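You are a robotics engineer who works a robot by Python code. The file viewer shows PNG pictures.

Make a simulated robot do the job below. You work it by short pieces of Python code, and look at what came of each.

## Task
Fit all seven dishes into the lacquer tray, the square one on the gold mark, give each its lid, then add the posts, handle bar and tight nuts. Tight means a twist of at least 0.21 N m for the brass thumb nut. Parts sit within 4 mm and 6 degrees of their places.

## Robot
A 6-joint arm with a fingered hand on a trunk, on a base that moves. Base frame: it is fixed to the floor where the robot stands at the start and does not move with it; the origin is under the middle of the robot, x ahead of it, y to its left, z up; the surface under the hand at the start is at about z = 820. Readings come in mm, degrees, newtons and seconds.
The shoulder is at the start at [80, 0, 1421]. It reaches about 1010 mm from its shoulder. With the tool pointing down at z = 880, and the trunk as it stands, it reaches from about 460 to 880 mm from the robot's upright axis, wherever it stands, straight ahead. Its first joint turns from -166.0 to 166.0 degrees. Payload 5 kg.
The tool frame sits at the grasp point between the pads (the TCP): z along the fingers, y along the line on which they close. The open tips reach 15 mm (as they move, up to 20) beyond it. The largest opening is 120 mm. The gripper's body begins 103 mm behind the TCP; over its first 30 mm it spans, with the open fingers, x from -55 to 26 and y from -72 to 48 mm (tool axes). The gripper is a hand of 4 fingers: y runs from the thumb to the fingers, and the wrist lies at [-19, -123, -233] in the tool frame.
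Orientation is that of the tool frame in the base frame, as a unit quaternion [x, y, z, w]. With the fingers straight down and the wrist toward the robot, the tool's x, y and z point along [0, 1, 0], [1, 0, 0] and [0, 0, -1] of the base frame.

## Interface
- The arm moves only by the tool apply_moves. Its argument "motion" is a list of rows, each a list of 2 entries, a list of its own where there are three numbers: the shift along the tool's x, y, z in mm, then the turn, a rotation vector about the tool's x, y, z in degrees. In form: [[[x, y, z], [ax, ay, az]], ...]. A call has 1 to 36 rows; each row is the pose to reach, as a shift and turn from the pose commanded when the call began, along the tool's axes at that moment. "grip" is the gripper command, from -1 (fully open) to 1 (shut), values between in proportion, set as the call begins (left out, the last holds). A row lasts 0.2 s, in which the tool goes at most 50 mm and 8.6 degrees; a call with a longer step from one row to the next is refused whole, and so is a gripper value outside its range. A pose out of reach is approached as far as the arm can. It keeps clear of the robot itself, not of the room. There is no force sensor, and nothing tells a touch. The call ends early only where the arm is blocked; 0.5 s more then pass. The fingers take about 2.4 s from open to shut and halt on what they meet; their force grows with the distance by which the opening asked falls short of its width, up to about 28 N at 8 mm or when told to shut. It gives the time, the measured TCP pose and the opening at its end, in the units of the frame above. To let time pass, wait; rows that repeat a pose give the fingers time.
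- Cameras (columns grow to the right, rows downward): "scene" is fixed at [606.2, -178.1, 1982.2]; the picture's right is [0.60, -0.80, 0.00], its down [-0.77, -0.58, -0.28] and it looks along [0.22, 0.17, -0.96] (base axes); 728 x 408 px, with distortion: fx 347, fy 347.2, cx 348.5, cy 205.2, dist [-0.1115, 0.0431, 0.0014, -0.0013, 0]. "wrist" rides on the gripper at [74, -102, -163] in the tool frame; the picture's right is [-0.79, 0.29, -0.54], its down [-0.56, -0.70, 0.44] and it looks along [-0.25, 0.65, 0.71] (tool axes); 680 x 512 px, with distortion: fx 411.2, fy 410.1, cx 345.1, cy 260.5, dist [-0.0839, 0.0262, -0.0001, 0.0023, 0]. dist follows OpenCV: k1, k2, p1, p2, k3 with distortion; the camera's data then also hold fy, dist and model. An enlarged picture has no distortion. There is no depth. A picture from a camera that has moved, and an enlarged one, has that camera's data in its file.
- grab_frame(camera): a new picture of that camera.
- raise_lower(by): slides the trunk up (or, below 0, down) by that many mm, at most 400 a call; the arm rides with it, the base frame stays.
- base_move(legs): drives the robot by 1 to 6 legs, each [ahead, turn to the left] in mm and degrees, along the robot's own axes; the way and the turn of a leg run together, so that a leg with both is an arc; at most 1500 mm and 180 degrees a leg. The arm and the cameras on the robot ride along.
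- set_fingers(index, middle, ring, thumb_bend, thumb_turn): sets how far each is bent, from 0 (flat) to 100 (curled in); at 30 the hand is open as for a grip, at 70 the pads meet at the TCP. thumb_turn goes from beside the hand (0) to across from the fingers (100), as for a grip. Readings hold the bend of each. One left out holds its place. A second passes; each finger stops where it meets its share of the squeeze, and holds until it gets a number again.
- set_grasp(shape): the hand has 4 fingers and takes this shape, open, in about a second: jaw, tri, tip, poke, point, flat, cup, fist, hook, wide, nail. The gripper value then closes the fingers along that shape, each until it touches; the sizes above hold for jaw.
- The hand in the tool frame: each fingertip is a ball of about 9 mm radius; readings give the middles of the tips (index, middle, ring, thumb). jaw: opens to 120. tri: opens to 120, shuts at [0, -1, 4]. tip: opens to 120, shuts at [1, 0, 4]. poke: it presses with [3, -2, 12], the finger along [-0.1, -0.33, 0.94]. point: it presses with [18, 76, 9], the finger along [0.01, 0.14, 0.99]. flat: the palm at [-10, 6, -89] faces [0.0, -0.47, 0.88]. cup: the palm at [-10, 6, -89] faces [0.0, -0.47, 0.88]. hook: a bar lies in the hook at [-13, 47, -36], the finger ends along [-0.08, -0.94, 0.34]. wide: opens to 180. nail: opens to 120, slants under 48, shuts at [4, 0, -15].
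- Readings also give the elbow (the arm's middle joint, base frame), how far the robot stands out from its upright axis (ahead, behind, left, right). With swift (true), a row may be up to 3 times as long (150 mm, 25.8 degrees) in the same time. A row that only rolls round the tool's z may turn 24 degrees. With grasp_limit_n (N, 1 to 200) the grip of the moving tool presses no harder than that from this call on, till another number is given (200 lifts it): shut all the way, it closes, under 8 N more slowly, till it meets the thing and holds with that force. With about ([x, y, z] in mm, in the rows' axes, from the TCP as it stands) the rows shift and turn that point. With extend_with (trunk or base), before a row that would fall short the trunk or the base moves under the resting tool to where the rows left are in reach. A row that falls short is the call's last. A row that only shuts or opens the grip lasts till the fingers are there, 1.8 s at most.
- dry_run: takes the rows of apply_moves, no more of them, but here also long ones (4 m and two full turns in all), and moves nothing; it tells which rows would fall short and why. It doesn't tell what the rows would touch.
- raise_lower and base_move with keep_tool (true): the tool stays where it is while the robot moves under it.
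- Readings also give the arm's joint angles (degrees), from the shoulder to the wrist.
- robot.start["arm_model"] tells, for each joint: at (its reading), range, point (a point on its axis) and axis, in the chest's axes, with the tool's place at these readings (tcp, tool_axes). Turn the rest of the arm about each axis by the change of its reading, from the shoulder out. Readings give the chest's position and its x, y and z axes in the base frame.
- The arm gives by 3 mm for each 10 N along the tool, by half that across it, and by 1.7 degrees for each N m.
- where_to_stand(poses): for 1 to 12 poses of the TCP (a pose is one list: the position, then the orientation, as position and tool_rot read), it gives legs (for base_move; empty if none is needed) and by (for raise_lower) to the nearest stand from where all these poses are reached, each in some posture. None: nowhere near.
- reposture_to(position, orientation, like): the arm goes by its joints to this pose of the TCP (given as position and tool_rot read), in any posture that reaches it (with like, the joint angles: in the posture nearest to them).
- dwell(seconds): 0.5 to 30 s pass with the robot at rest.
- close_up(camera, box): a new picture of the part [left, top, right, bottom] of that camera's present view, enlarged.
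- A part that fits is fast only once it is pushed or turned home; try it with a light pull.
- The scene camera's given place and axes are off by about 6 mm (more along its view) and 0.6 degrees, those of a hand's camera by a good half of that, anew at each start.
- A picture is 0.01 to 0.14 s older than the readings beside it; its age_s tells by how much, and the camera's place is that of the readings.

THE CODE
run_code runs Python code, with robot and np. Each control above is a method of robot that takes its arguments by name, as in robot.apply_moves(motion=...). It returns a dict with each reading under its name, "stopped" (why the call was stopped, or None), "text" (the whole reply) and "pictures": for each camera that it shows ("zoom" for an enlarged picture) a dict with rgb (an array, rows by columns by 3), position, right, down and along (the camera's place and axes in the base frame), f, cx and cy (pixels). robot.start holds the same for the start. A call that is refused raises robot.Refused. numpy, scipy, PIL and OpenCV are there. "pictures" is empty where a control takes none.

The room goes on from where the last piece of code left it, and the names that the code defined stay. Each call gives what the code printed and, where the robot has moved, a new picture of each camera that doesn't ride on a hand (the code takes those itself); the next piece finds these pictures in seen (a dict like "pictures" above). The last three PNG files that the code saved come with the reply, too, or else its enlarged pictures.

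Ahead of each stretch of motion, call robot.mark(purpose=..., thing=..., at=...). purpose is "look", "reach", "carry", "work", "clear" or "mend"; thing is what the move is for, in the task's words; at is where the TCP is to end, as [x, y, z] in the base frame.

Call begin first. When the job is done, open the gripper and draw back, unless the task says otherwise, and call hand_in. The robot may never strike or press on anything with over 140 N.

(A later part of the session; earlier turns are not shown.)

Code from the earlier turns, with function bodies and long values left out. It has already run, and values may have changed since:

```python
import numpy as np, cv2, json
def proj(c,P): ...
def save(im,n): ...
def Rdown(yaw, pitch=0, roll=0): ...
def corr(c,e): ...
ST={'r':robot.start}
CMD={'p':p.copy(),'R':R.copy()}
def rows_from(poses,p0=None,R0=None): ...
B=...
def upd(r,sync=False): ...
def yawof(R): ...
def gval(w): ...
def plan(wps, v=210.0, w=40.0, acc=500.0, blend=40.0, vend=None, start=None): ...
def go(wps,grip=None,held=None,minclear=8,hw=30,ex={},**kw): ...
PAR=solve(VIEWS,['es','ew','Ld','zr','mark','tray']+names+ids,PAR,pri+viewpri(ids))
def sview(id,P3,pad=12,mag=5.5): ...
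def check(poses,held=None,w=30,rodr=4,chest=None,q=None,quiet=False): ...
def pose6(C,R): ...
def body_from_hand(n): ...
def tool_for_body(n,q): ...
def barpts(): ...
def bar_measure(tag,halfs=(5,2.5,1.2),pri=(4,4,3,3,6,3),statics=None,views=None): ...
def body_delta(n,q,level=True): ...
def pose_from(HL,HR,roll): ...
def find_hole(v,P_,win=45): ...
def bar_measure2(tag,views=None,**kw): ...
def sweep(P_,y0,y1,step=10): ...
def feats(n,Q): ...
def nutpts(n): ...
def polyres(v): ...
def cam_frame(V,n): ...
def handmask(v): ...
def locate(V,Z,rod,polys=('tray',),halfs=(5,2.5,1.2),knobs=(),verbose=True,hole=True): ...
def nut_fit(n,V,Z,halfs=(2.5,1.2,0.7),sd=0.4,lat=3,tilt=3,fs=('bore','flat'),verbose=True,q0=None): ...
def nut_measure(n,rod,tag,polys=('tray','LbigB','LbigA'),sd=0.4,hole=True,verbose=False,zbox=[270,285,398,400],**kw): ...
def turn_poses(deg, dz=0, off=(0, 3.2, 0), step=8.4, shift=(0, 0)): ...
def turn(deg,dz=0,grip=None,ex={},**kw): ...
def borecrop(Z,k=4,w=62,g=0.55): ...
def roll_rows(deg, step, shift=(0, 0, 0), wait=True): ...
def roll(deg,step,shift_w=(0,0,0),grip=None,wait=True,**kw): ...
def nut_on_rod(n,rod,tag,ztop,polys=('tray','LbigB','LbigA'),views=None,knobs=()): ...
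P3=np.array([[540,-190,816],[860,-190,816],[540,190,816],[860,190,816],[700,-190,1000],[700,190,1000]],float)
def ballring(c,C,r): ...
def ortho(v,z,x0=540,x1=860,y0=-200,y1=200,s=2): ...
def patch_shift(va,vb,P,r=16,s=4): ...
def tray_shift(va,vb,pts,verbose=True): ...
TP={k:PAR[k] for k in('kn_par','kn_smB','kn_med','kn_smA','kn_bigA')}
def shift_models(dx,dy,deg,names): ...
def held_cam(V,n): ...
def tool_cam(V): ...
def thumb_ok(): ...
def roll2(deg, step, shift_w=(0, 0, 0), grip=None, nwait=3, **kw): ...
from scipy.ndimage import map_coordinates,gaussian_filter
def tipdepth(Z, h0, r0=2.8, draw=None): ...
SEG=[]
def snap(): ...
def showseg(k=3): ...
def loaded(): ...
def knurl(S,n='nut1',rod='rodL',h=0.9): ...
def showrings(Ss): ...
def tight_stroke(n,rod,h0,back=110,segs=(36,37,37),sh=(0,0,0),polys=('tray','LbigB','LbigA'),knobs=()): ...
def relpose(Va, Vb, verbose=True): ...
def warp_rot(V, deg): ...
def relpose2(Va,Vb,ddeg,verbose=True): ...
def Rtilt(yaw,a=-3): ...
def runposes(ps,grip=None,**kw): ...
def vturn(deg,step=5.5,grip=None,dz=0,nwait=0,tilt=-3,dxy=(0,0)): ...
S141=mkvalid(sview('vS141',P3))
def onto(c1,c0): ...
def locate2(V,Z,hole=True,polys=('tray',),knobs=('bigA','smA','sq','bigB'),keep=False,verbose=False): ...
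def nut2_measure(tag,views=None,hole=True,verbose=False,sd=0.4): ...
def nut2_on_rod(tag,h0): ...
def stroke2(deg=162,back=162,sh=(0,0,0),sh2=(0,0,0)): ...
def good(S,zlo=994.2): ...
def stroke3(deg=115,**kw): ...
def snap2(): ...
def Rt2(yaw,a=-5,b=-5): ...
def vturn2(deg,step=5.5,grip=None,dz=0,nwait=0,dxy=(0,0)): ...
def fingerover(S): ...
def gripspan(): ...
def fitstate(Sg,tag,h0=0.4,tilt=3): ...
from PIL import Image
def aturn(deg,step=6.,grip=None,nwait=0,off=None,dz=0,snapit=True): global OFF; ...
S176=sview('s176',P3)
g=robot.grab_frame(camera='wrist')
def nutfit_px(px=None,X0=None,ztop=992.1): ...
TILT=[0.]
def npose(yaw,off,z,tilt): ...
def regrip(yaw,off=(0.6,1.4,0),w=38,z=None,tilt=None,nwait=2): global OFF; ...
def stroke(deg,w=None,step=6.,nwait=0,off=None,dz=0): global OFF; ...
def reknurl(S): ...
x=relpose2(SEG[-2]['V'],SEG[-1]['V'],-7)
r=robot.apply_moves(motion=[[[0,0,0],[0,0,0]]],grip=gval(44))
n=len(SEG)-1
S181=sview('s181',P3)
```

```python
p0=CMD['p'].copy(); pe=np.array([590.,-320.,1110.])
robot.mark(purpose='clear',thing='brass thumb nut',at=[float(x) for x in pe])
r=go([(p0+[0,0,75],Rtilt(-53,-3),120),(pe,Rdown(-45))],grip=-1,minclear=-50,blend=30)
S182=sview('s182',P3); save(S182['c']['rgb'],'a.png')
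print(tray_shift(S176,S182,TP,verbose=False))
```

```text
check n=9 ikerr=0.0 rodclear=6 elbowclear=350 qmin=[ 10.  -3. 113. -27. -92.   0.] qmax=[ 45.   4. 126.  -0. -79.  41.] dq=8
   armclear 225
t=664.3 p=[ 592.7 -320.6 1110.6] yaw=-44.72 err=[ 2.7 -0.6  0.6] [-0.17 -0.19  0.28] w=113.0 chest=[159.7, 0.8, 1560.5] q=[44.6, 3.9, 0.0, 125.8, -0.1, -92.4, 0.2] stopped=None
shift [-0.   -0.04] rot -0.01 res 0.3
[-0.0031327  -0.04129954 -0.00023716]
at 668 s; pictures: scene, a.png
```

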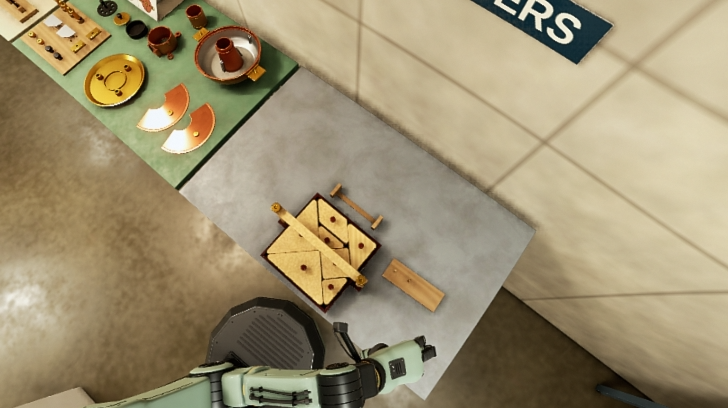

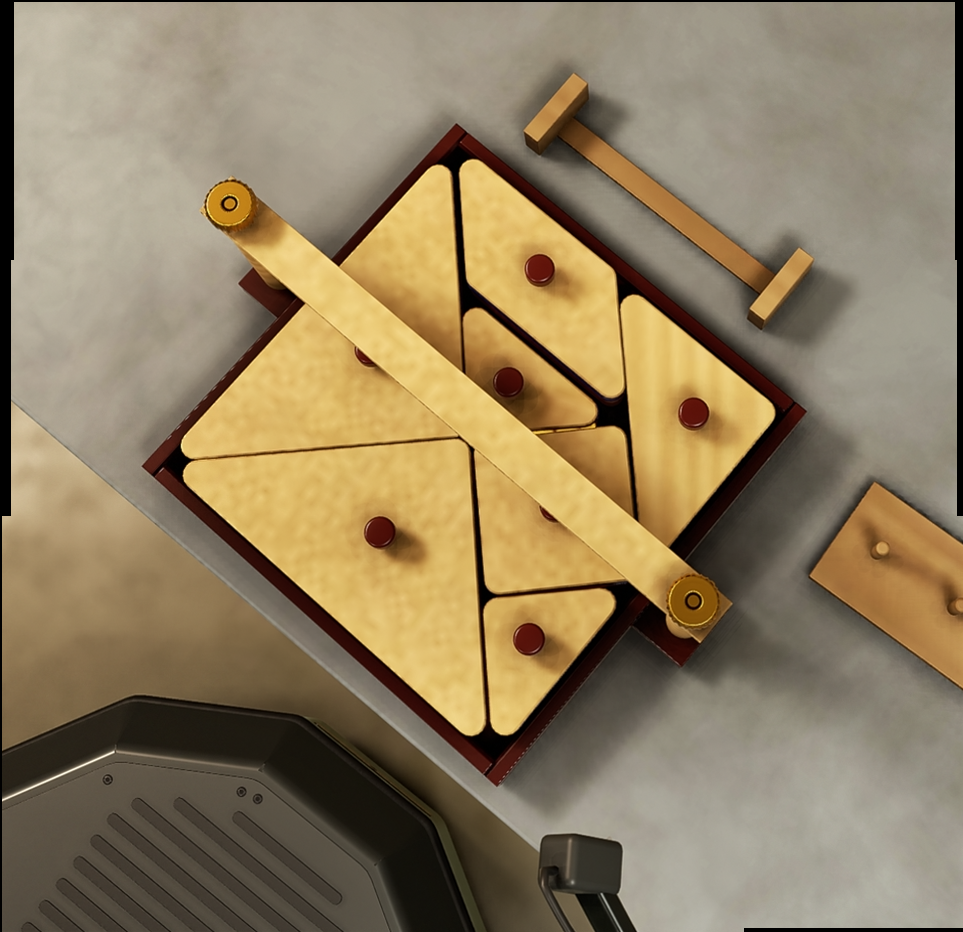

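```python
def ortho(S,z,sh=(0,0,0),res=0.3):
    c=corr(S['c'],PAR['es']); u=np.arange(-200,200,res); v=np.arange(-165,165,res); Y,X=np.meshgrid(-u,-v); a=sh[2]
    P=np.c_[(700+sh[0]+X*np.cos(a)-Y*np.sin(a)).ravel(),(sh[1]+X*np.sin(a)+Y*np.cos(a)).ravel(),np.full(X.size,z)]
    uv=proj(c,P).astype(np.float32).reshape(X.shape+(2,)); return cv2.remap(c['rgb'],uv[...,0],uv[...,1],cv2.INTER_LINEAR)
x=tray_shift(S141,S182,TP,verbose=False)
for k,P in TP.items():
    if k.startswith('kn') or k.startswith('corner'):
        d,q=patch_shift(S141,S182,np.array(P[:3],float)); p=np.array(P[:2],float)-[700,0]
        print(k,(d-(x[:2]+x[2]*np.array([-p[1],p[0]]))).round(2),round(float(q),2))
A=ortho(S141,866); B=ortho(S182,866,x)
save(np.concatenate([cv2.resize(A,None,fx=.62,fy=.62),cv2.resize(B,None,fx=.62,fy=.62)],1),'a.png')
g=robot.grab_frame(camera='wrist'); Image.fromarray(g['pictures']['wrist']['rgb']).resize((1360,1024)).save('b.png')
print(g['pictures']['wrist']['rgb'].shape, ST['r']['width'])
```

```text
Traceback (most recent call last):
  File "code307", line 5, in <module>
    x=tray_shift(S141,S182,TP,verbose=False)
  File "code192", line 14, in tray_shift
    d,q=patch_shift(va,vb,np.array(P[:3],float))
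        ~~~~~~~~~~~^^^^^^^^^^^^^^^^^^^^^^^^^^^^^
  File "code192", line 6, in patch_shift
    A=ortho(va,P[2],P[0]-r,P[0]+r,P[1]-r,P[1]+r,s)[0]; B=ortho(vb,P[2],P[0]-r-8,P[0]+r+8,P[1]-r-8,P[1]+r+8,s)[0]
      ~~~~~^^^^^^^^^^^^^^^^^^^^^^^^^^^^^^^^^^^^^^^
TypeError: ortho() takes from 2 to 4 positional arguments but 7 were given
at 668 s; pictures: none, as the robot has not moved
```

```python
topview=ortho
def topv(S,z,sh=(0,0,0),res=0.25): return topview(S,z,sh,res)
x=np.array([-4.82,-0.76,-0.0280])
A=topv(S141,866); 
def off(Aim,Bim,P,r=14,res=0.25,m=5):
    j=int((200-P[1])/res); i=int((165-(P[0]-700))/res); k=int(r/res); mm=int(m/res)
    a=cv2.cvtColor(Aim[i-k:i+k,j-k:j+k],cv2.COLOR_RGB2GRAY); b=cv2.cvtColor(Bim[i-k-mm:i+k+mm,j-k-mm:j+k+mm],cv2.COLOR_RGB2GRAY)
    R_=cv2.matchTemplate(b,a,cv2.TM_CCOEFF_NORMED); _,q,_,l=cv2.minMaxLoc(R_); return np.array([-(l[1]-mm)*res,-(l[0]-mm)*res]),round(q,2)
cache={}
for k,P in TP.items():
    z=round(P[2])
    if z not in cache: cache[z]=(topv(S141,z),topv(S182,z,x))
    try: print(k,*off(*cache[z],P))
    except Exception as e: print(k,'edge')
B=topv(S182,866,x)
save(np.concatenate([cv2.resize(A,None,fx=.5,fy=.5),cv2.resize(B,None,fx=.5,fy=.5)],1),'a.png')
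g=robot.grab_frame(camera='wrist'); Image.fromarray(g['pictures']['wrist']['rgb']).resize((1360,1024)).save('b.png')
```

```text
kn_par [ 0.   -0.25] 1.0
kn_smB [ 0.   -0.25] 0.98
kn_med [ 0.   -0.25] 0.99
kn_smA [-0.5   0.75] 0.98
kn_bigA [0. 0.] 0.99
corner1 [-0.75  0.5 ] 0.99
corner2 [-0.5  -0.25] 0.99
mid [-0.5  0. ] 0.98
mid2 [-0.25  0.25] 0.99
mid3 [-0.25 -0.25] 1.0
kn_bigB [ 0.  -0.5] 0.99
kn_sq [-0.75  0.25] 0.99
corner3 [0.5  0.25] 0.98
corner4 [ 0.5 -0.5] 1.0
at 670 s; pictures: a.png, b.png
```

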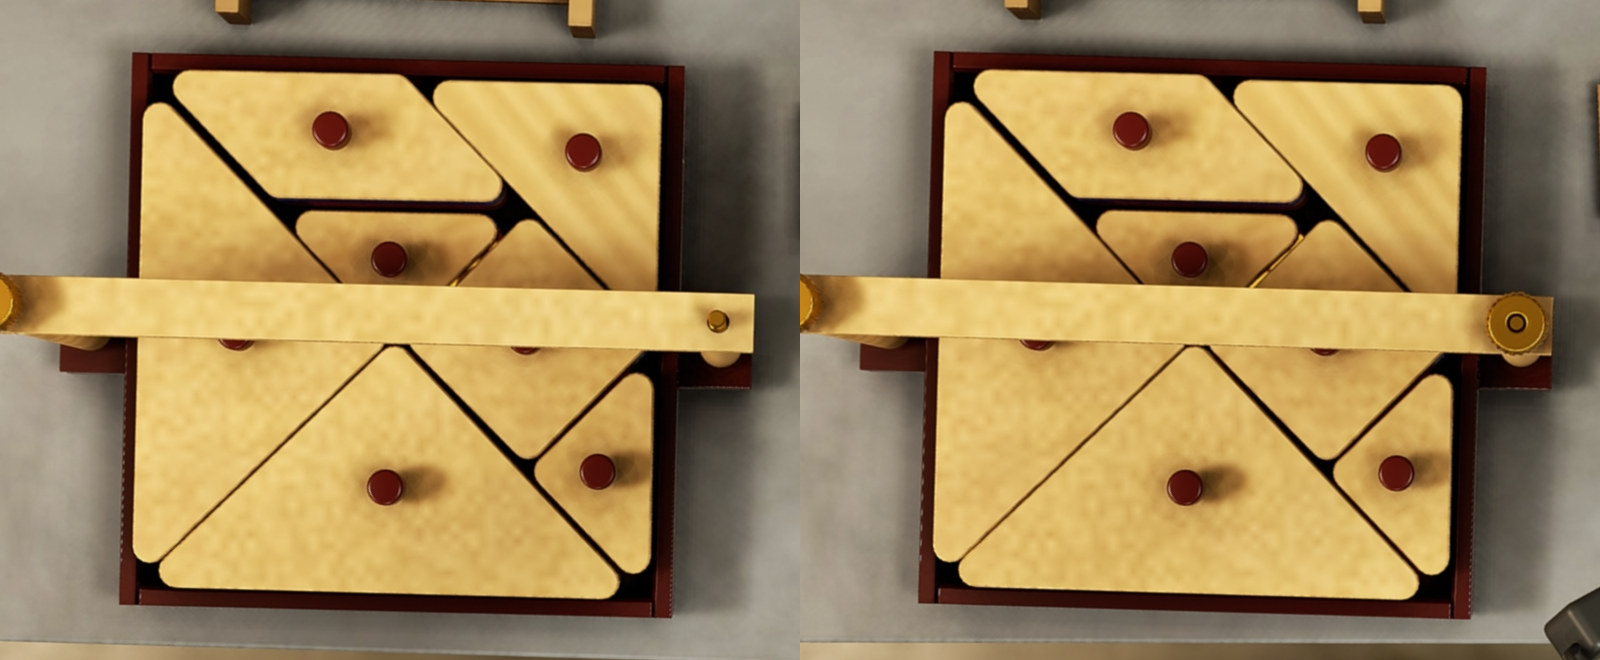

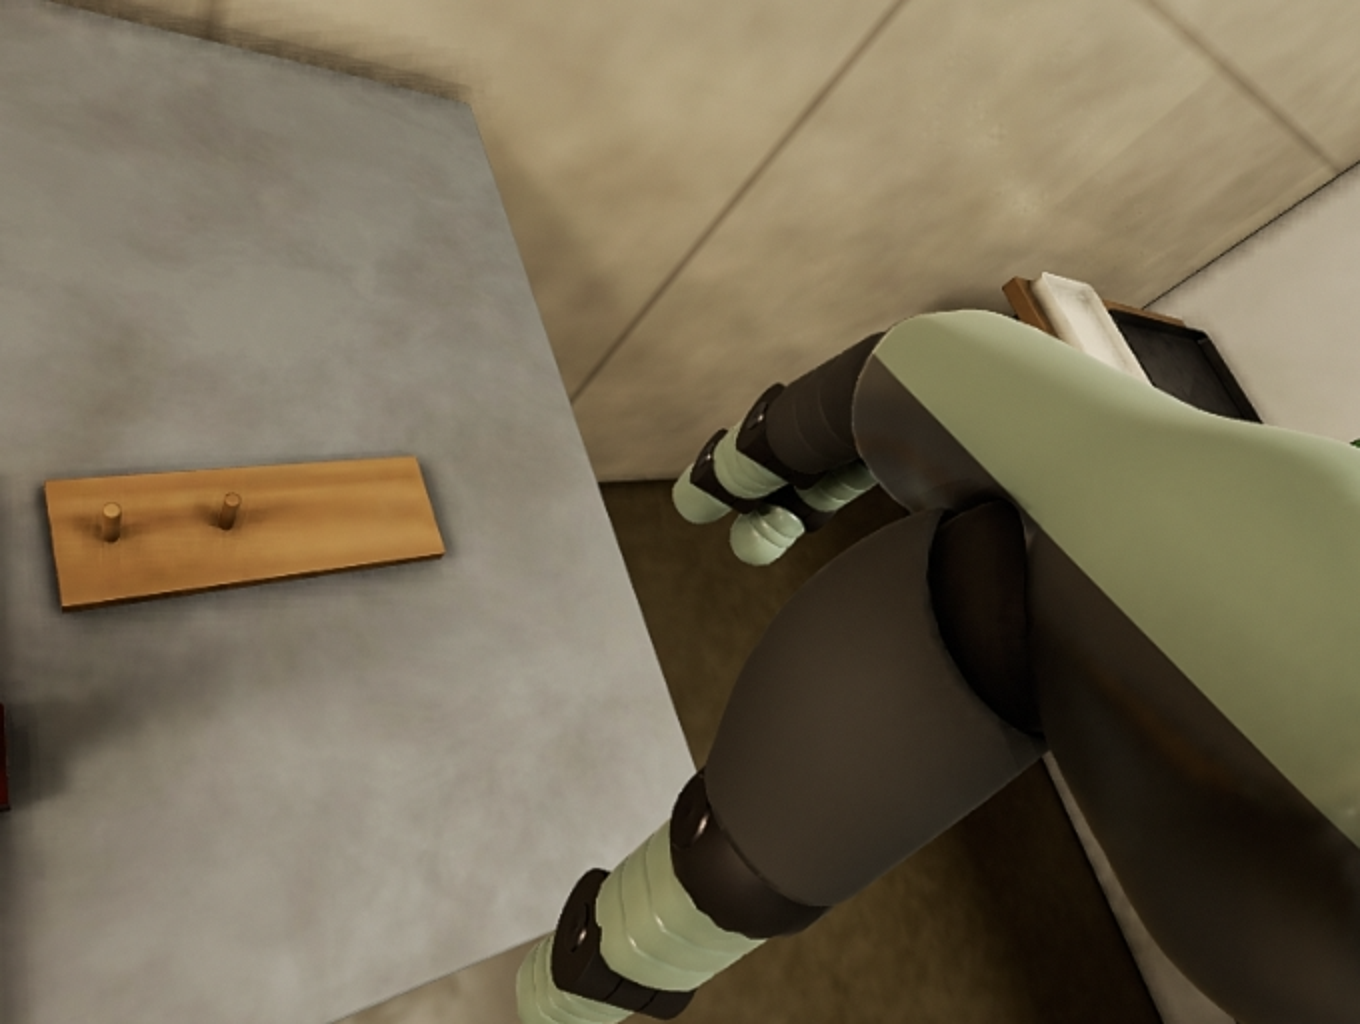

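```python
S183=sview('s183',P3)
d=np.abs(cv2.GaussianBlur(S183['c']['rgb'].astype(np.float32),(0,0),2)-cv2.GaussianBlur(S182['c']['rgb'].astype(np.float32),(0,0),2)).max(2); print('change',np.percentile(d,[50,99,99.99]).round(1))
cr=lambda S,xy:cv2.resize(S['c']['rgb'][xy[1]-45:xy[1]+45,xy[0]-45:xy[0]+45],(450,450),interpolation=cv2.INTER_CUBIC)
save(np.concatenate([cr(S141,(229,203)),cr(S183,(229,203)),cr(S183,(693,601))],1),'a.png')
r=robot.grab_frame(camera='scene'); print(r['text'][:600])
```

```text
change [0.3 0.7 1.1]
taken
at 675 s; pictures: a.png
```

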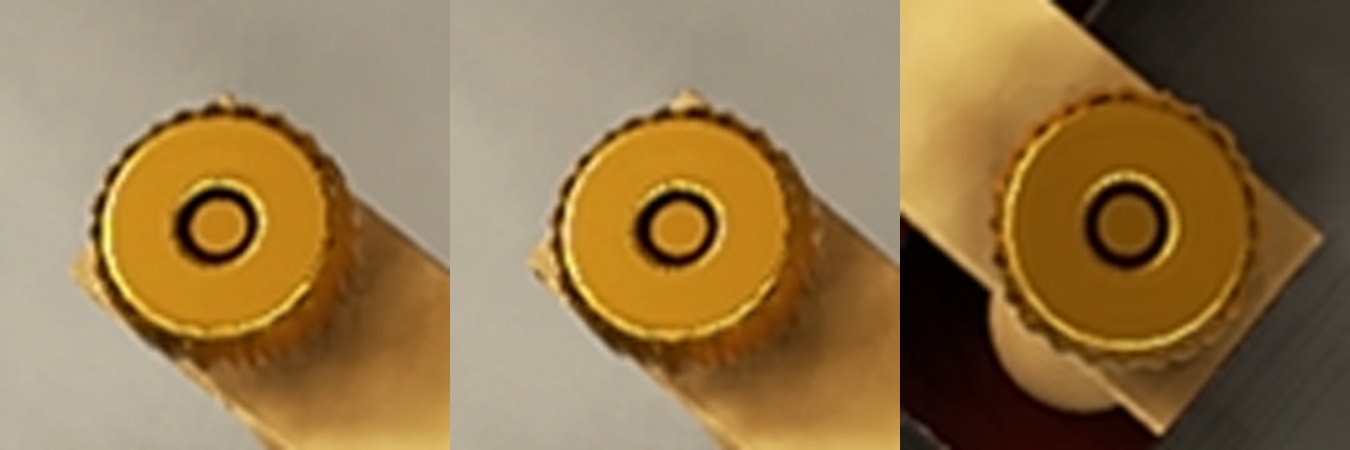

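```python
def rim(S,c0):
    g=S['c']['rgb'][...,1].astype(np.float32); an=np.radians(np.arange(150,300,0.5)); 
    # centre from the dark bore ring
    def cost(c):
        a=np.radians(np.arange(0,360,10)); return map_coordinates(g,[c[1]+7*np.sin(a),c[0]+7*np.cos(a)],order=1).mean()
    from scipy.optimize import minimize
    c=minimize(cost,c0,method='Nelder-Mead',options=dict(initial_simplex=[c0,np.add(c0,[1,0]),np.add(c0,[0,1])])).x; rs=np.arange(19,28,0.25)
    im=map_coordinates(g,[c[1]+rs[:,None]*np.sin(an),c[0]+rs[:,None]*np.cos(an)],order=3); return c,im
c1,a=rim(S141,[228.,203.]); c2,b=rim(S183,[229.,203.]); print(c1,c2)
hp=lambda m:m-cv2.GaussianBlur(m,(0,0),sigmaX=14,sigmaY=0.01)
a_,b_=hp(a),hp(b); sc=[(a_[:,60:-60]*np.roll(b_,-k,1)[:,60:-60]).sum()/np.sqrt((a_[:,60:-60]**2).sum()*(np.roll(b_,-k,1)[:,60:-60]**2).sum()) for k in range(-50,51)]
sc=np.array(sc); print([( (k-50)/2,round(sc[k],2)) for k in range(1,100) if sc[k]>sc[k-1] and sc[k]>sc[k+1]])
save(cv2.resize(np.dstack([np.concatenate([a,b]).clip(0,255).astype(np.uint8)]*3),None,fx=4,fy=4),'a.png')
```

```text
[227.0000019  202.60587621] [229.00001813 203.10635924]
[(-20.0, np.float32(0.63)), (-5.0, np.float32(0.89)), (10.5, np.float32(0.74))]
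at 675 s; pictures: a.png
```

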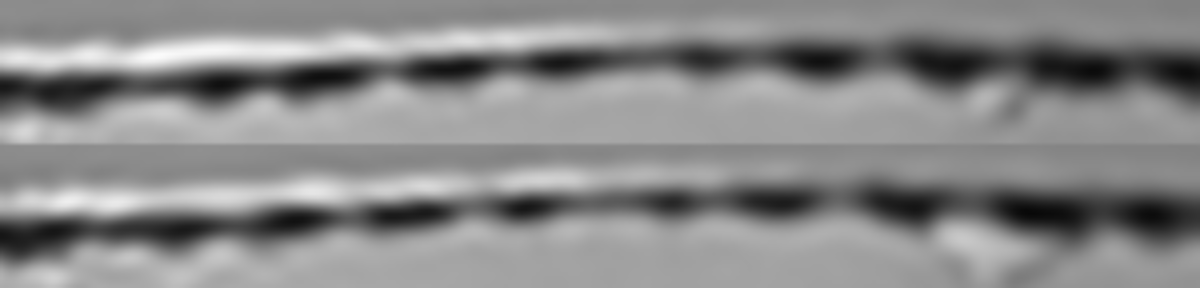

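```python
from scipy.optimize import minimize
def nutimg(S,C,res=0.1,half=18):
    c=corr(S['c'],PAR['es']); u=np.arange(-half,half,res); Y,X=np.meshgrid(-u,-u)
    uv=proj(c,np.c_[(C[0]+X).ravel(),(C[1]+Y).ravel(),np.full(X.size,C[2])]).astype(np.float32).reshape(X.shape+(2,))
    return cv2.remap(c['rgb'],uv[...,0],uv[...,1],cv2.INTER_CUBIC)
def samp(S,C,rs,an):
    c=corr(S['c'],PAR['es']); P=np.stack([C[0]+rs[:,None]*np.cos(an),C[1]+rs[:,None]*np.sin(an),np.full((len(rs),len(an)),C[2])],-1)
    uv=proj(c,P.reshape(-1,3)); return map_coordinates(S['g'],uv.T[::-1],order=3,prefilter=False).reshape(len(rs),len(an))
from scipy.ndimage import spline_filter
names=[k for k in ('S141','S160','S175','S176','S180','S182','S183') if k in globals()]; out={}
for k in names:
    S=globals()[k]; S['g']=spline_filter(S['c']['rgb'][...,1].astype(float))
    best=min(((samp(S,(x,y,992.1),np.array([3.3,3.7]),np.radians(np.arange(0,360,15))).mean(),x,y) for x in np.arange(698,708,0.5) for y in np.arange(160,169,0.5)))
    f=minimize(lambda c:samp(S,(c[0],c[1],992.1),np.array([3.3,3.7,4.0]),np.radians(np.arange(0,360,5))).mean(),best[1:],method='Powell').x
    C=(f[0],f[1],992.1); im=samp(S,C,np.arange(10.5,14,0.1),np.radians(np.arange(-40,170,0.5))); out[k]=(C,im)
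    a_,b_=hp(out['S141'][1]),hp(im); sc=np.array([(a_[:,50:-50]*np.roll(b_,-j,1)[:,50:-50]).sum()/np.sqrt((a_[:,50:-50]**2).sum()*(np.roll(b_,-j,1)[:,50:-50]**2).sum()) for j in range(-45,46)])
    print(k,np.round(f,2),[((j-45)/2,round(float(sc[j]),2)) for j in range(1,90) if sc[j]>sc[j-1] and sc[j]>sc[j+1]])
save(cv2.resize(np.dstack([np.concatenate([out[k][1] for k in names]).clip(0,255).astype(np.uint8)]*3),None,fx=3.4,fy=3.4),'a.png')
save(np.concatenate([nutimg(globals()[k],out[k][0]) for k in ('S141','S160','S175','S183') if k in out],1),'b.png')
```

```text
S141 [702.44 163.74] [(-15.0, 0.69), (0.0, 1.0), (15.0, 0.65)]
S160 [702.35 163.75] [(-11.5, 0.68), (3.5, 0.84), (19.0, 0.62)]
S175 [702.87 162.74] [(-12.5, 0.65), (3.0, 0.86), (18.0, 0.63)]
S176 [702.87 162.74] [(-12.5, 0.65), (3.0, 0.85), (18.0, 0.63)]
S180 [702.87 162.72] [(-10.5, 0.69), (4.5, 0.85), (20.0, 0.63)]
S182 [702.89 162.69] [(-10.5, 0.7), (5.0, 0.87), (20.0, 0.59)]
S183 [702.89 162.69] [(-10.5, 0.7), (4.5, 0.87), (20.0, 0.59)]
at 675 s; pictures: a.png, b.png
```

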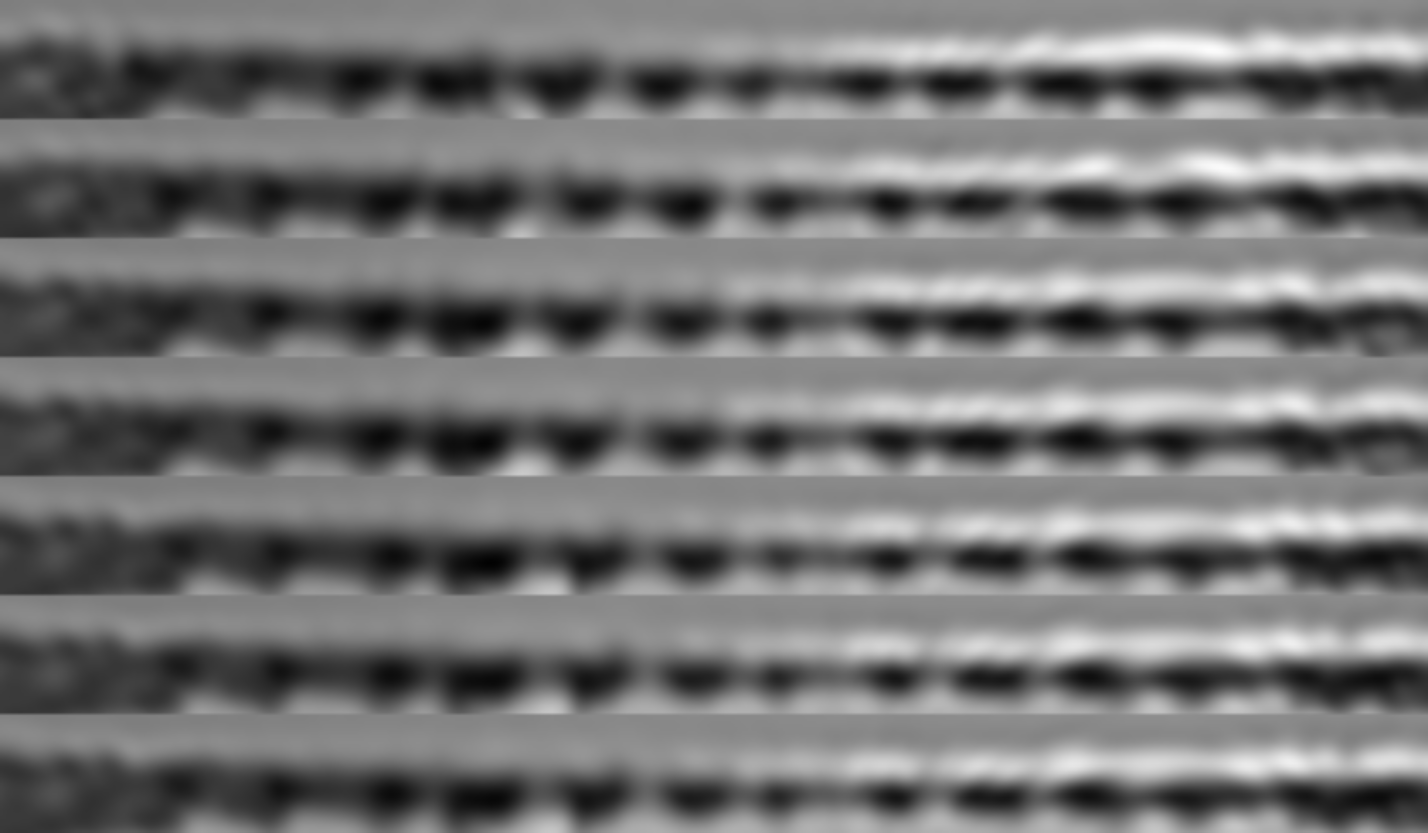

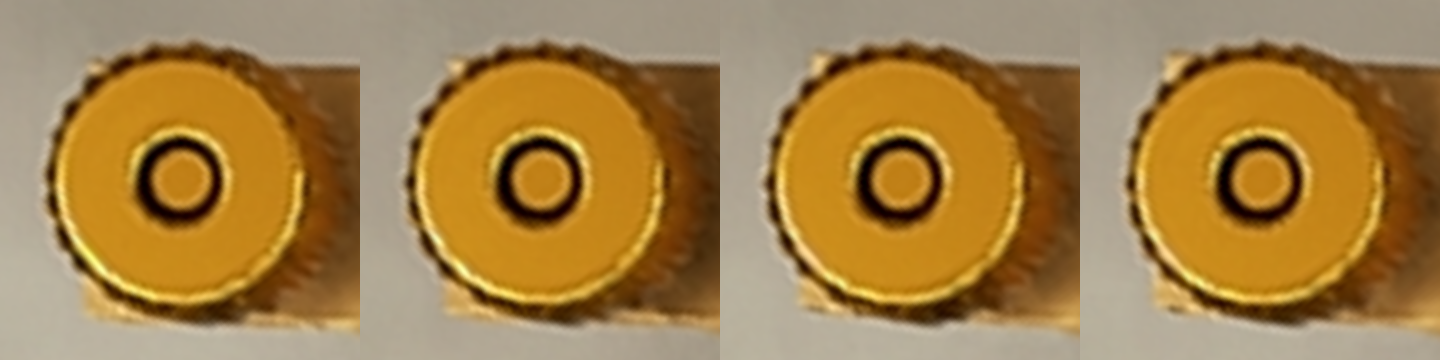

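```python
print(S141.keys(), [k for k in S141['c'].keys()])
print([ (k,v) for k,v in SEG[26]['r'].items() if k not in ('pictures','text')][:6])
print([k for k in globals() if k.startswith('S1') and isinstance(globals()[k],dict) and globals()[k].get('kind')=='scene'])
S184=sview('s184',P3); o2={}
for k in ('S182','S183','S184'):
    S=globals()[k]; S['g']=spline_filter(S['c']['rgb'][...,1].astype(float))
    best=min(((samp(S,(x,y,992.1),np.array([3.3,3.7]),np.radians(np.arange(0,360,15))).mean(),x,y) for x in np.arange(682,689,0.5) for y in np.arange(-164,-156,0.5)))
    f=minimize(lambda c:samp(S,(c[0],c[1],992.1),np.array([3.3,3.7,4.0]),np.radians(np.arange(0,360,5))).mean(),best[1:],method='Powell').x
    for nm,C in (('R',(f[0],f[1],992.1)),('L',out['S183'][0])):
        im=hp(samp(S,C,np.arange(10.5,14,0.1),np.radians(np.arange(0,360,0.25)))); o2[k,nm]=im; a_=o2['S182',nm]
        sc=np.array([(a_*np.roll(im,-j,1)).sum() for j in range(-8,9)]); j=sc.argmax(); 
        print(k,nm,np.round(C[:2],2),round(float((j-8+0.5*(sc[j-1]-sc[j+1])/(sc[j-1]-2*sc[j]+sc[j+1]))/4),2))
```

```text
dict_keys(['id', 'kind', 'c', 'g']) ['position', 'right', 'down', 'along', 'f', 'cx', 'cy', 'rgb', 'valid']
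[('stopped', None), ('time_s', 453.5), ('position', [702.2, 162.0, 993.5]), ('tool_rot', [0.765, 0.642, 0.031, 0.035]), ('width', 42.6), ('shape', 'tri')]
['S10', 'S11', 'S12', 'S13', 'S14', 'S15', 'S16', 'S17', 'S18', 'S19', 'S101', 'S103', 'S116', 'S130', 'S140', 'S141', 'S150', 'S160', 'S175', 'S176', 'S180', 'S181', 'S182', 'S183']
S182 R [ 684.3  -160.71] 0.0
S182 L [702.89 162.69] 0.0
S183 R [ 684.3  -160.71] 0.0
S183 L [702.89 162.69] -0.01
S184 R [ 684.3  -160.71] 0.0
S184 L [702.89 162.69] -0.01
at 680 s; pictures: 2735_zoom.png, 2736_zoom.png, 2737_zoom.png
```

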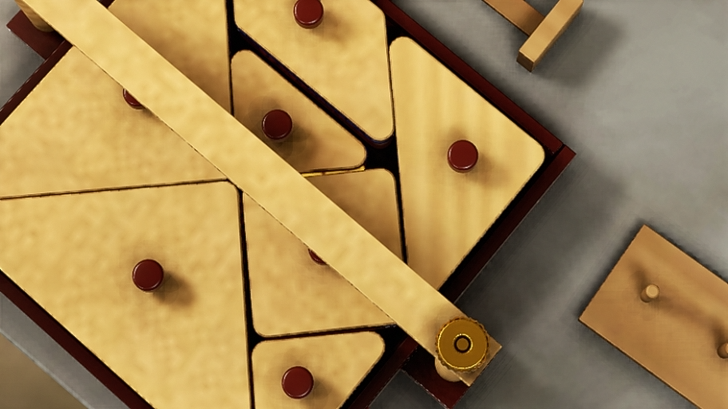

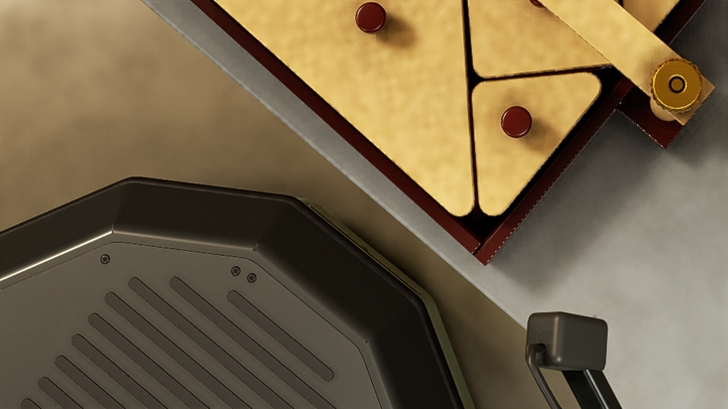

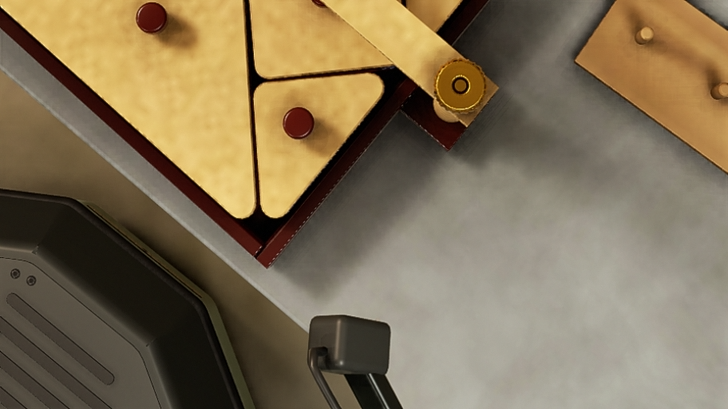

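```python
NAX=np.array([702.4,162.9,0.]); OFF=np.array([0.3,1.3,0.]); TILT[0]=-4.
pg,Rg=npose(27,OFF,992.4,-4); print(pg)
wps=[(np.array([675.,-20,1100]),Rtilt(0,-2)),(pg+[0,0,75],Rg),(pg+[0,0,22],Rg,110),(pg,Rg,45)]
ps=plan(wps,blend=35); print(check(ps)[0:2]); print(np.array([np.r_[p,yawof(R)] for p,R in ps]).round(0).tolist())
print(robot.dry_run(motion=rows_from(ps))['text'][:200])
```

```text
[701.37788867 162.04251039 992.4       ]
check n=18 ikerr=0.0 rodclear=10 elbowclear=351 qmin=[-13.  -4. 110.   0. -92. -14.] qmax=[ 44.   3. 133.  10. -67.  -0.] dq=5
   armclear 210
(np.float64(0.006703449430053708), np.float64(9.543189570612427))
[[594.0, -307.0, 1110.0, -43.0], [603.0, -275.0, 1109.0, -38.0], [614.0, -235.0, 1107.0, -32.0], [625.0, -196.0, 1106.0, -26.0], [637.0, -156.0, 1105.0, -20.0], [648.0, -116.0, 1103.0, -14.0], [659.0, -76.0, 1102.0, -8.0], [670.0, -36.0, 1100.0, -2.0], [678.0, 4.0, 1096.0, 4.0], [684.0, 44.0, 1089.0, 9.0], [690.0, 84.0, 1081.0, 15.0], [696.0, 125.0, 1074.0, 21.0], [700.0, 153.0, 1061.0, 26.0], [701.0, 162.0, 1042.0, 27.0], [701.0, 162.0, 1020.0, 27.0], [701.0, 162.0, 1009.0, 27.0], [701.0, 162.0, 1001.0, 27.0], [701.0, 162.0, 992.0, 27.0]]
every row is in reach
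fingertips at the last pose, as now bent (base frame): [[757.0, 204.0, 994.0], [768.0, 184.0, 993.0], [704.0, 127.0, 1058.0], [640.0, 130.0, 986.0]]
at 682 s; pictures: scene
```

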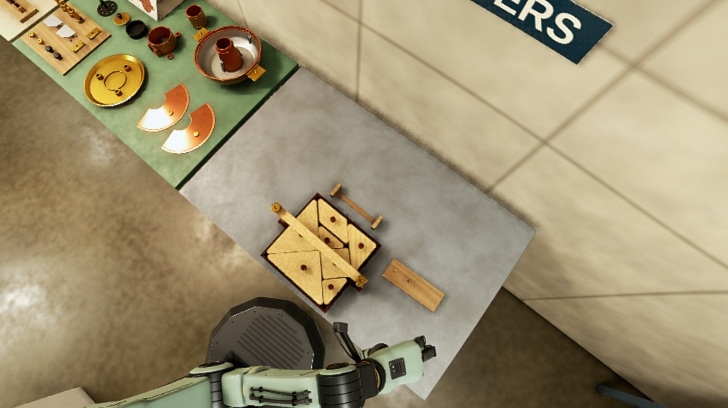

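```python
robot.mark(purpose='mend',thing='brass thumb nut',at=[float(x) for x in pg])
r=runposes(ps,gval(42)); ST['yaw']=27
snap(); SEG[-1]['yaw']=27; reknurl(SEG[-1])
showrings([SEG[22],SEG[17],SEG[-1]]); save(fingerover(SEG[-1]),'a.png')
```

```text
t=687.0 p=[700.3 162.5 993.3] yaw=27.18 err=[-1.1  0.5  0.9] [-0.18 -0.13  0.16] w=41.6 chest=[159.9, 0.8, 1560.6] q=[-13.3, -2.8, 0.0, 110.2, 9.6, -67.4, -14.3] stopped=None
   tips [[11.1, 29.8, 5.0], [-10.9, 30.2, 4.9], [0.3, -30.8, 2.2]] w 41.6
26 [-0.4  0.2  1.1]
25 [-0.1  0.3 -1.5]
27 [-2.2  3.7  0.8]
at 687 s; pictures: scene, b.png, a.png
```

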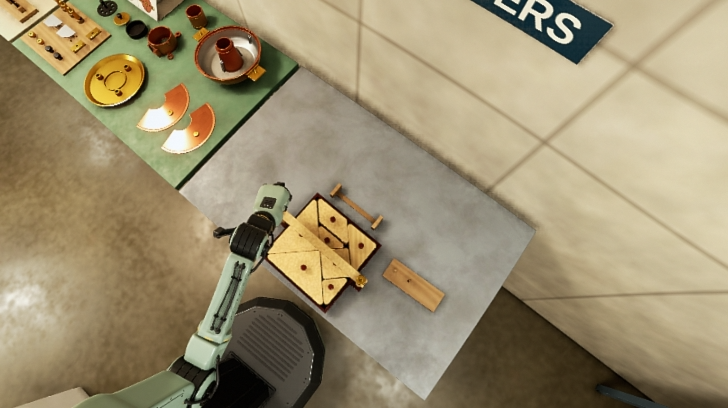

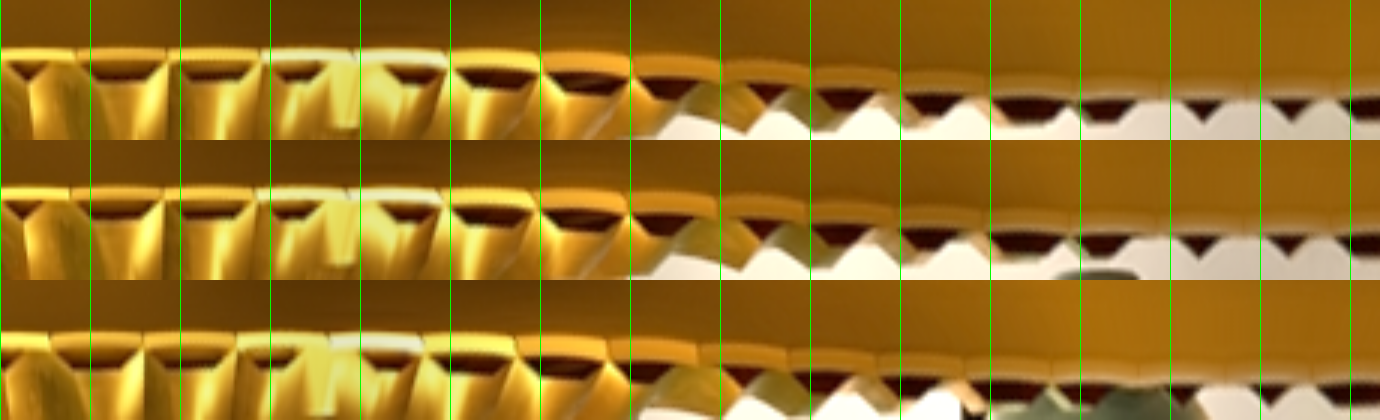

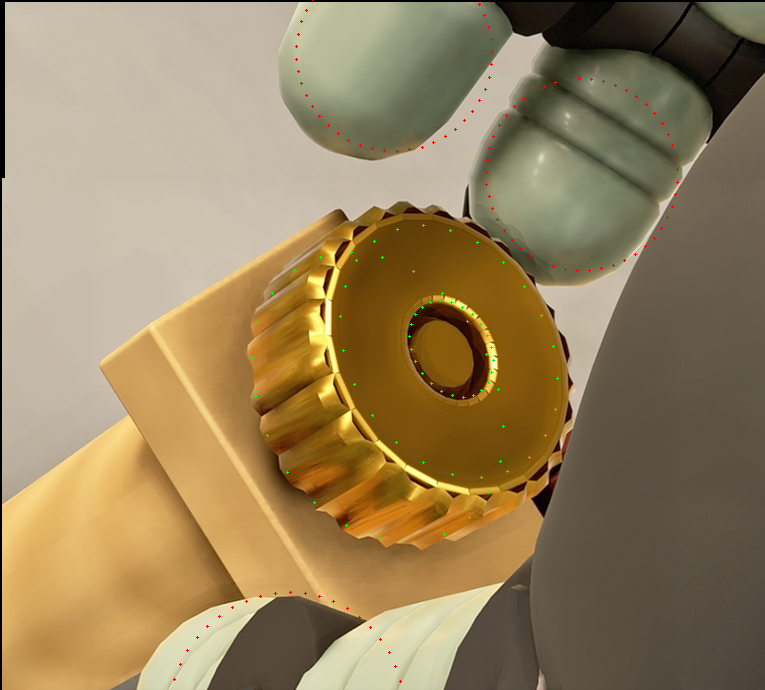

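```python
NAX=NAX+Rdown(27)@np.array([-2.7,2.4,0]); NAX[2]=0; OFF=np.array([0.3,1.3,0.])
robot.mark(purpose='work',thing='brass thumb nut',at=[float(x) for x in npose(-10,OFF,992.2,-4)[0]])
r=stroke(26,w=12,nwait=4,off=(0.5,1.5,0),dz=-0.2,step=6.5)
reknurl(SEG[-1])
showrings(SEG[-2:]); save(fingerover(SEG[-1]),'a.png')
```

```text
t=689.1 p=[703.4 162.  993.6] yaw=1.22 err=[-0.9  0.9  1.4] [ 0.04 -0.13  0.22] w=14.9 chest=[158.4, -0.6, 1559.2] q=[-23.0, -3.0, 0.0, 110.5, -15.2, -69.2, 22.5] stopped=None
   tips [[12.0, 13.7, 3.6], [-13.2, 12.6, 1.7], [-4.6, -16.5, 2.2]] w 14.9
   bend [68.0, 70.0, 100.0, 63.0, 100.0]
27 [-2.2  3.7  0.8]
1 [0.4 1.6 1. ]
at 689 s; pictures: scene, b.png, a.png
```

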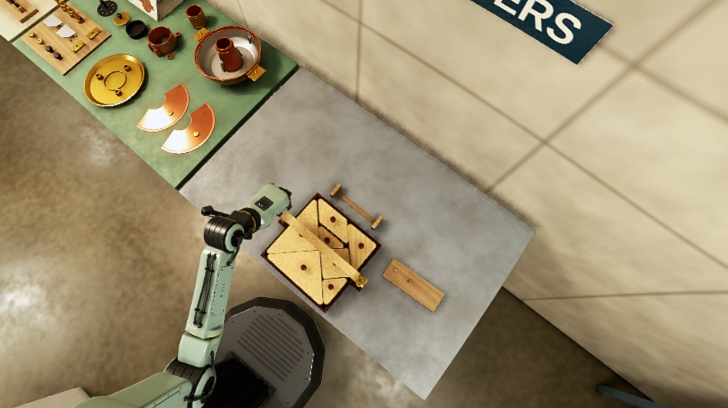

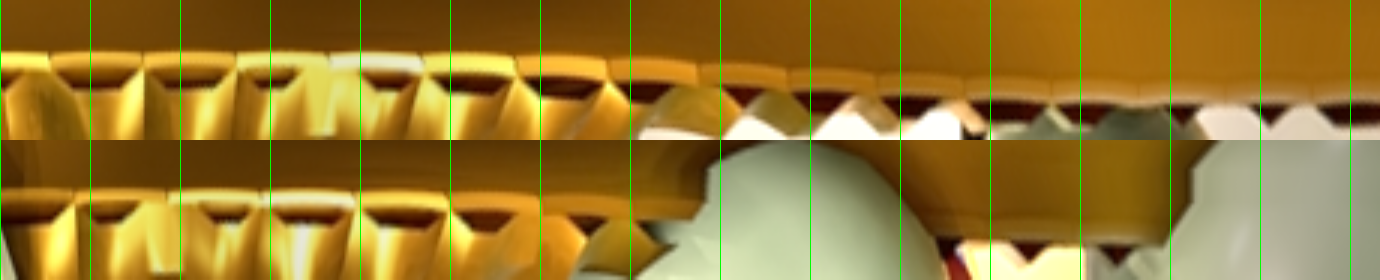

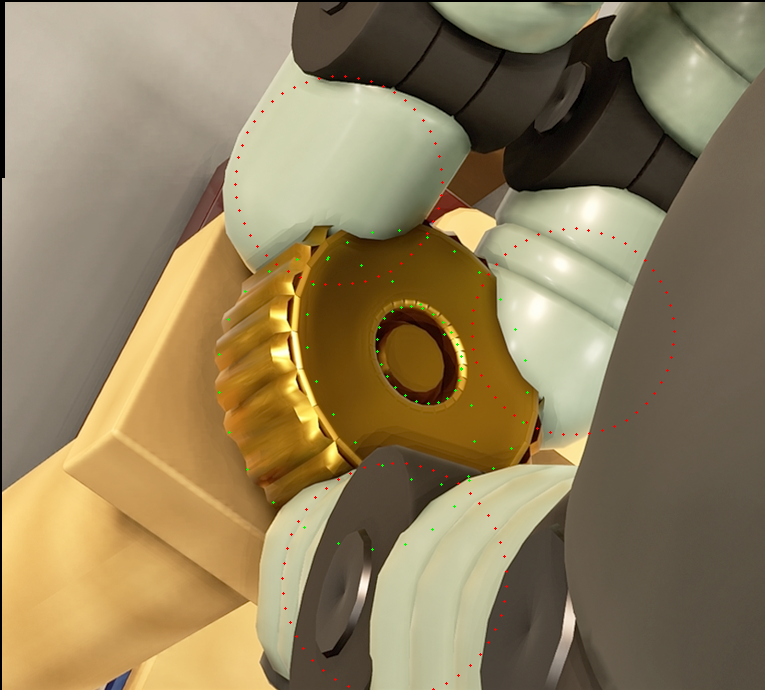

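```python
r=regrip(30,off=(-0.2,1.0,0),z=992.6,tilt=-4.5,w=40,nwait=1)
reknurl(SEG[-1])
showrings([SEG[22],SEG[-3],SEG[-1]]); save(fingerover(SEG[-1]),'a.png')
```

```text
t=691.7 p=[704.6 161.9 994.8] yaw=30.11 err=[-0.2  0.6  2.2] [-0.24 -0.18  0.09] w=42.1 chest=[159.4, -0.3, 1560.3] q=[-11.9, -1.9, 0.0, 109.4, 12.6, -67.8, -18.7] stopped=None
   tips [[11.6, 28.3, 5.4], [-12.1, 29.0, 4.3], [-0.6, -31.9, 3.1]] w 42.1
26 [-0.4  0.2  1.1]
27 [-2.2  3.7  0.8]
30 [ 1.8 -0.9  0.9]
at 692 s; pictures: scene, b.png, a.png
```

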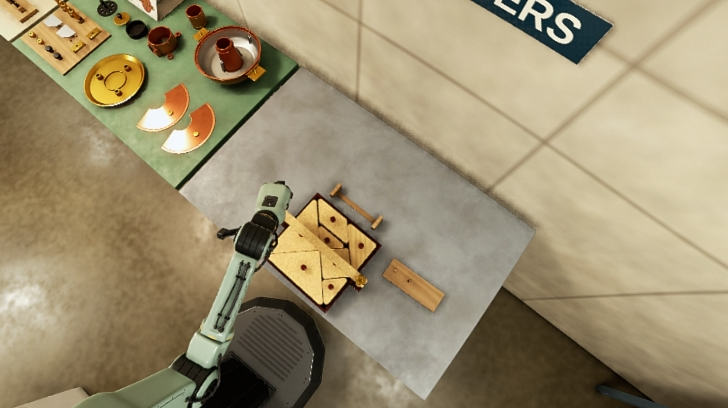

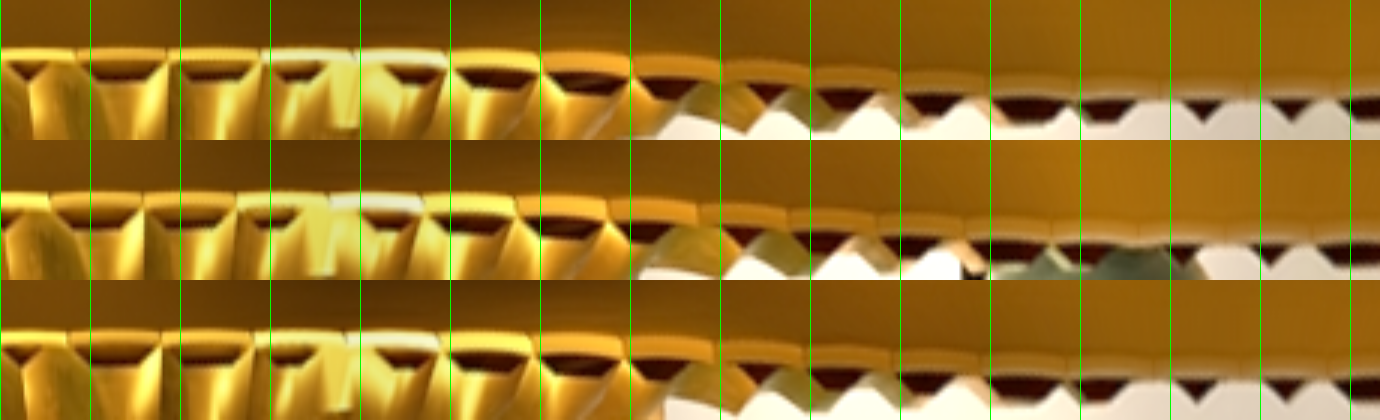

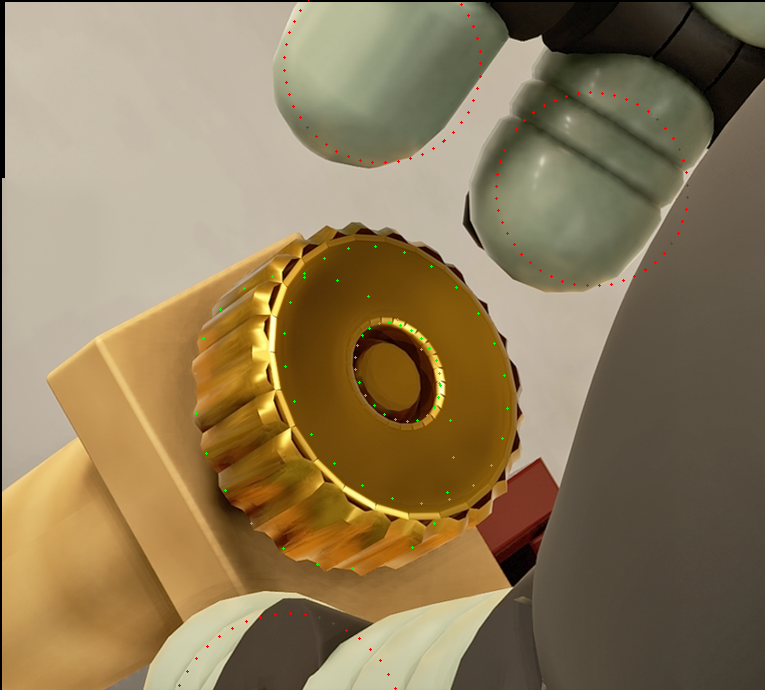

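```python
NAX=NAX+Rdown(30)@np.array([1.7,-1.3,0]); NAX[2]=0
def stroke1(deg,step=5.5,off=None,dz=0,close=False,z=None):
    global OFF
    y0=ST['yaw']; n=int(np.ceil(abs(deg)/step)); o0=OFF.copy(); o1=o0 if off is None else np.array(off,float); z0=CMD['p'][2] if z is None else z
    ps=[npose(y0-deg*a,o0+(o1-o0)*a,z0+dz*a,TILT[0]) for a in ([0]*5 if close else [])+list(np.arange(1,n+1)/n)]
    r=runposes(ps,1 if close else None); ST['yaw']=y0-deg; OFF=o1
    snap(); SEG[-1]['yaw']=ST['yaw']; print('   bend',r['bend']); reknurl(SEG[-1]); return r
r=stroke1(20,5,off=(0.2,1.0,0),close=True,z=992.0)
showrings(SEG[-2:]); save(fingerover(SEG[-1]),'a.png')
```

```text
t=693.9 p=[702.  162.4 992.3] yaw=10.48 err=[-0.8  0.4  0.3] [ 0.03 -0.46  0.48] w=17.4 chest=[159.1, 0.2, 1560.0] q=[-19.8, -3.9, 0.0, 111.1, -7.0, -65.9, 10.1] stopped=None
   tips [[11.8, 16.4, 5.3], [-11.0, 17.7, 5.8], [-1.8, -20.8, 3.0]] w 17.4
   bend [65.0, 64.0, 100.0, 62.0, 100.0]
30 [ 1.8 -0.9  0.9]
10 [-1.7  2.5  1.2]
at 694 s; pictures: scene, b.png, a.png
```

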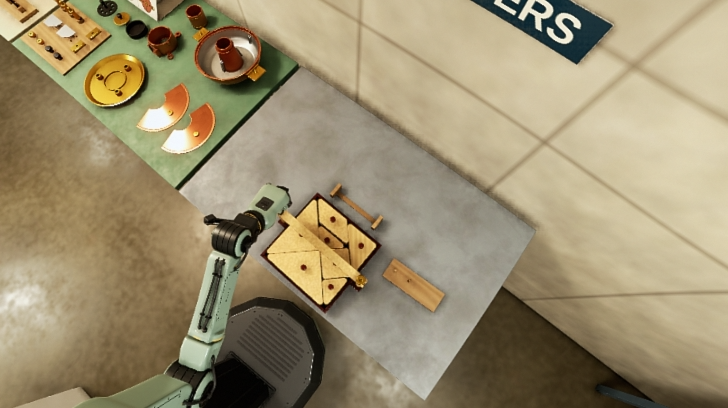

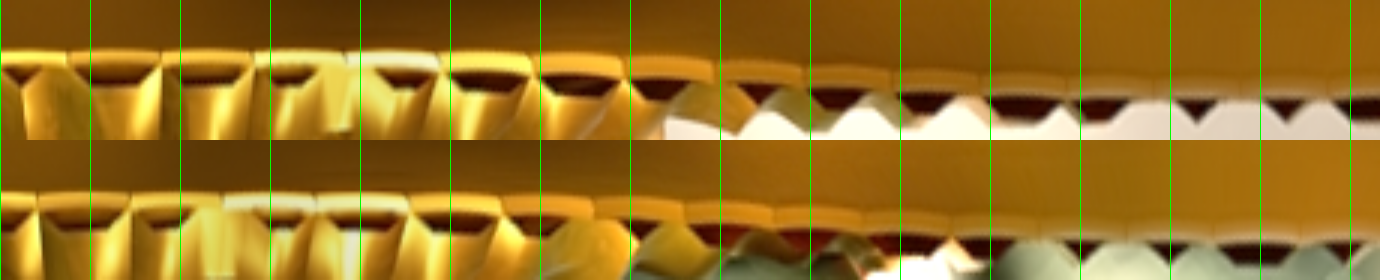

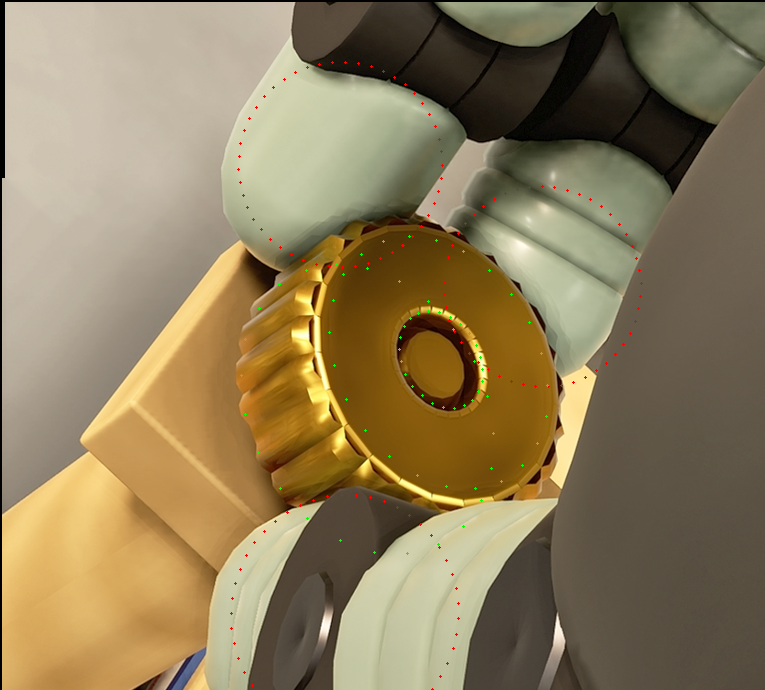

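```python
r=stroke1(12,6,off=(0.8,0.8,0),dz=0.3)
showrings(SEG[-3:]); save(fingerover(SEG[-1]),'a.png')
```

```text
t=694.7 p=[701.7 166.  993.1] yaw=-1.39 err=[-1.3  4.4  0.8] [ 0.29 -0.13  0.63] w=16.4 chest=[159.3, 1.1, 1559.5] q=[-24.4, -3.1, 0.0, 110.4, -17.8, -69.3, 26.5] stopped=None
   tips [[11.7, 14.0, 4.1], [-10.0, 17.9, 5.3], [-6.2, -21.0, 1.5]] w 16.4
   bend [67.0, 64.0, 100.0, 61.0, 100.0]
30 [ 1.8 -0.9  0.9]
10 [-1.7  2.5  1.2]
-2 [-2.9  2.6  1.2]
at 695 s; pictures: scene, b.png, a.png
```

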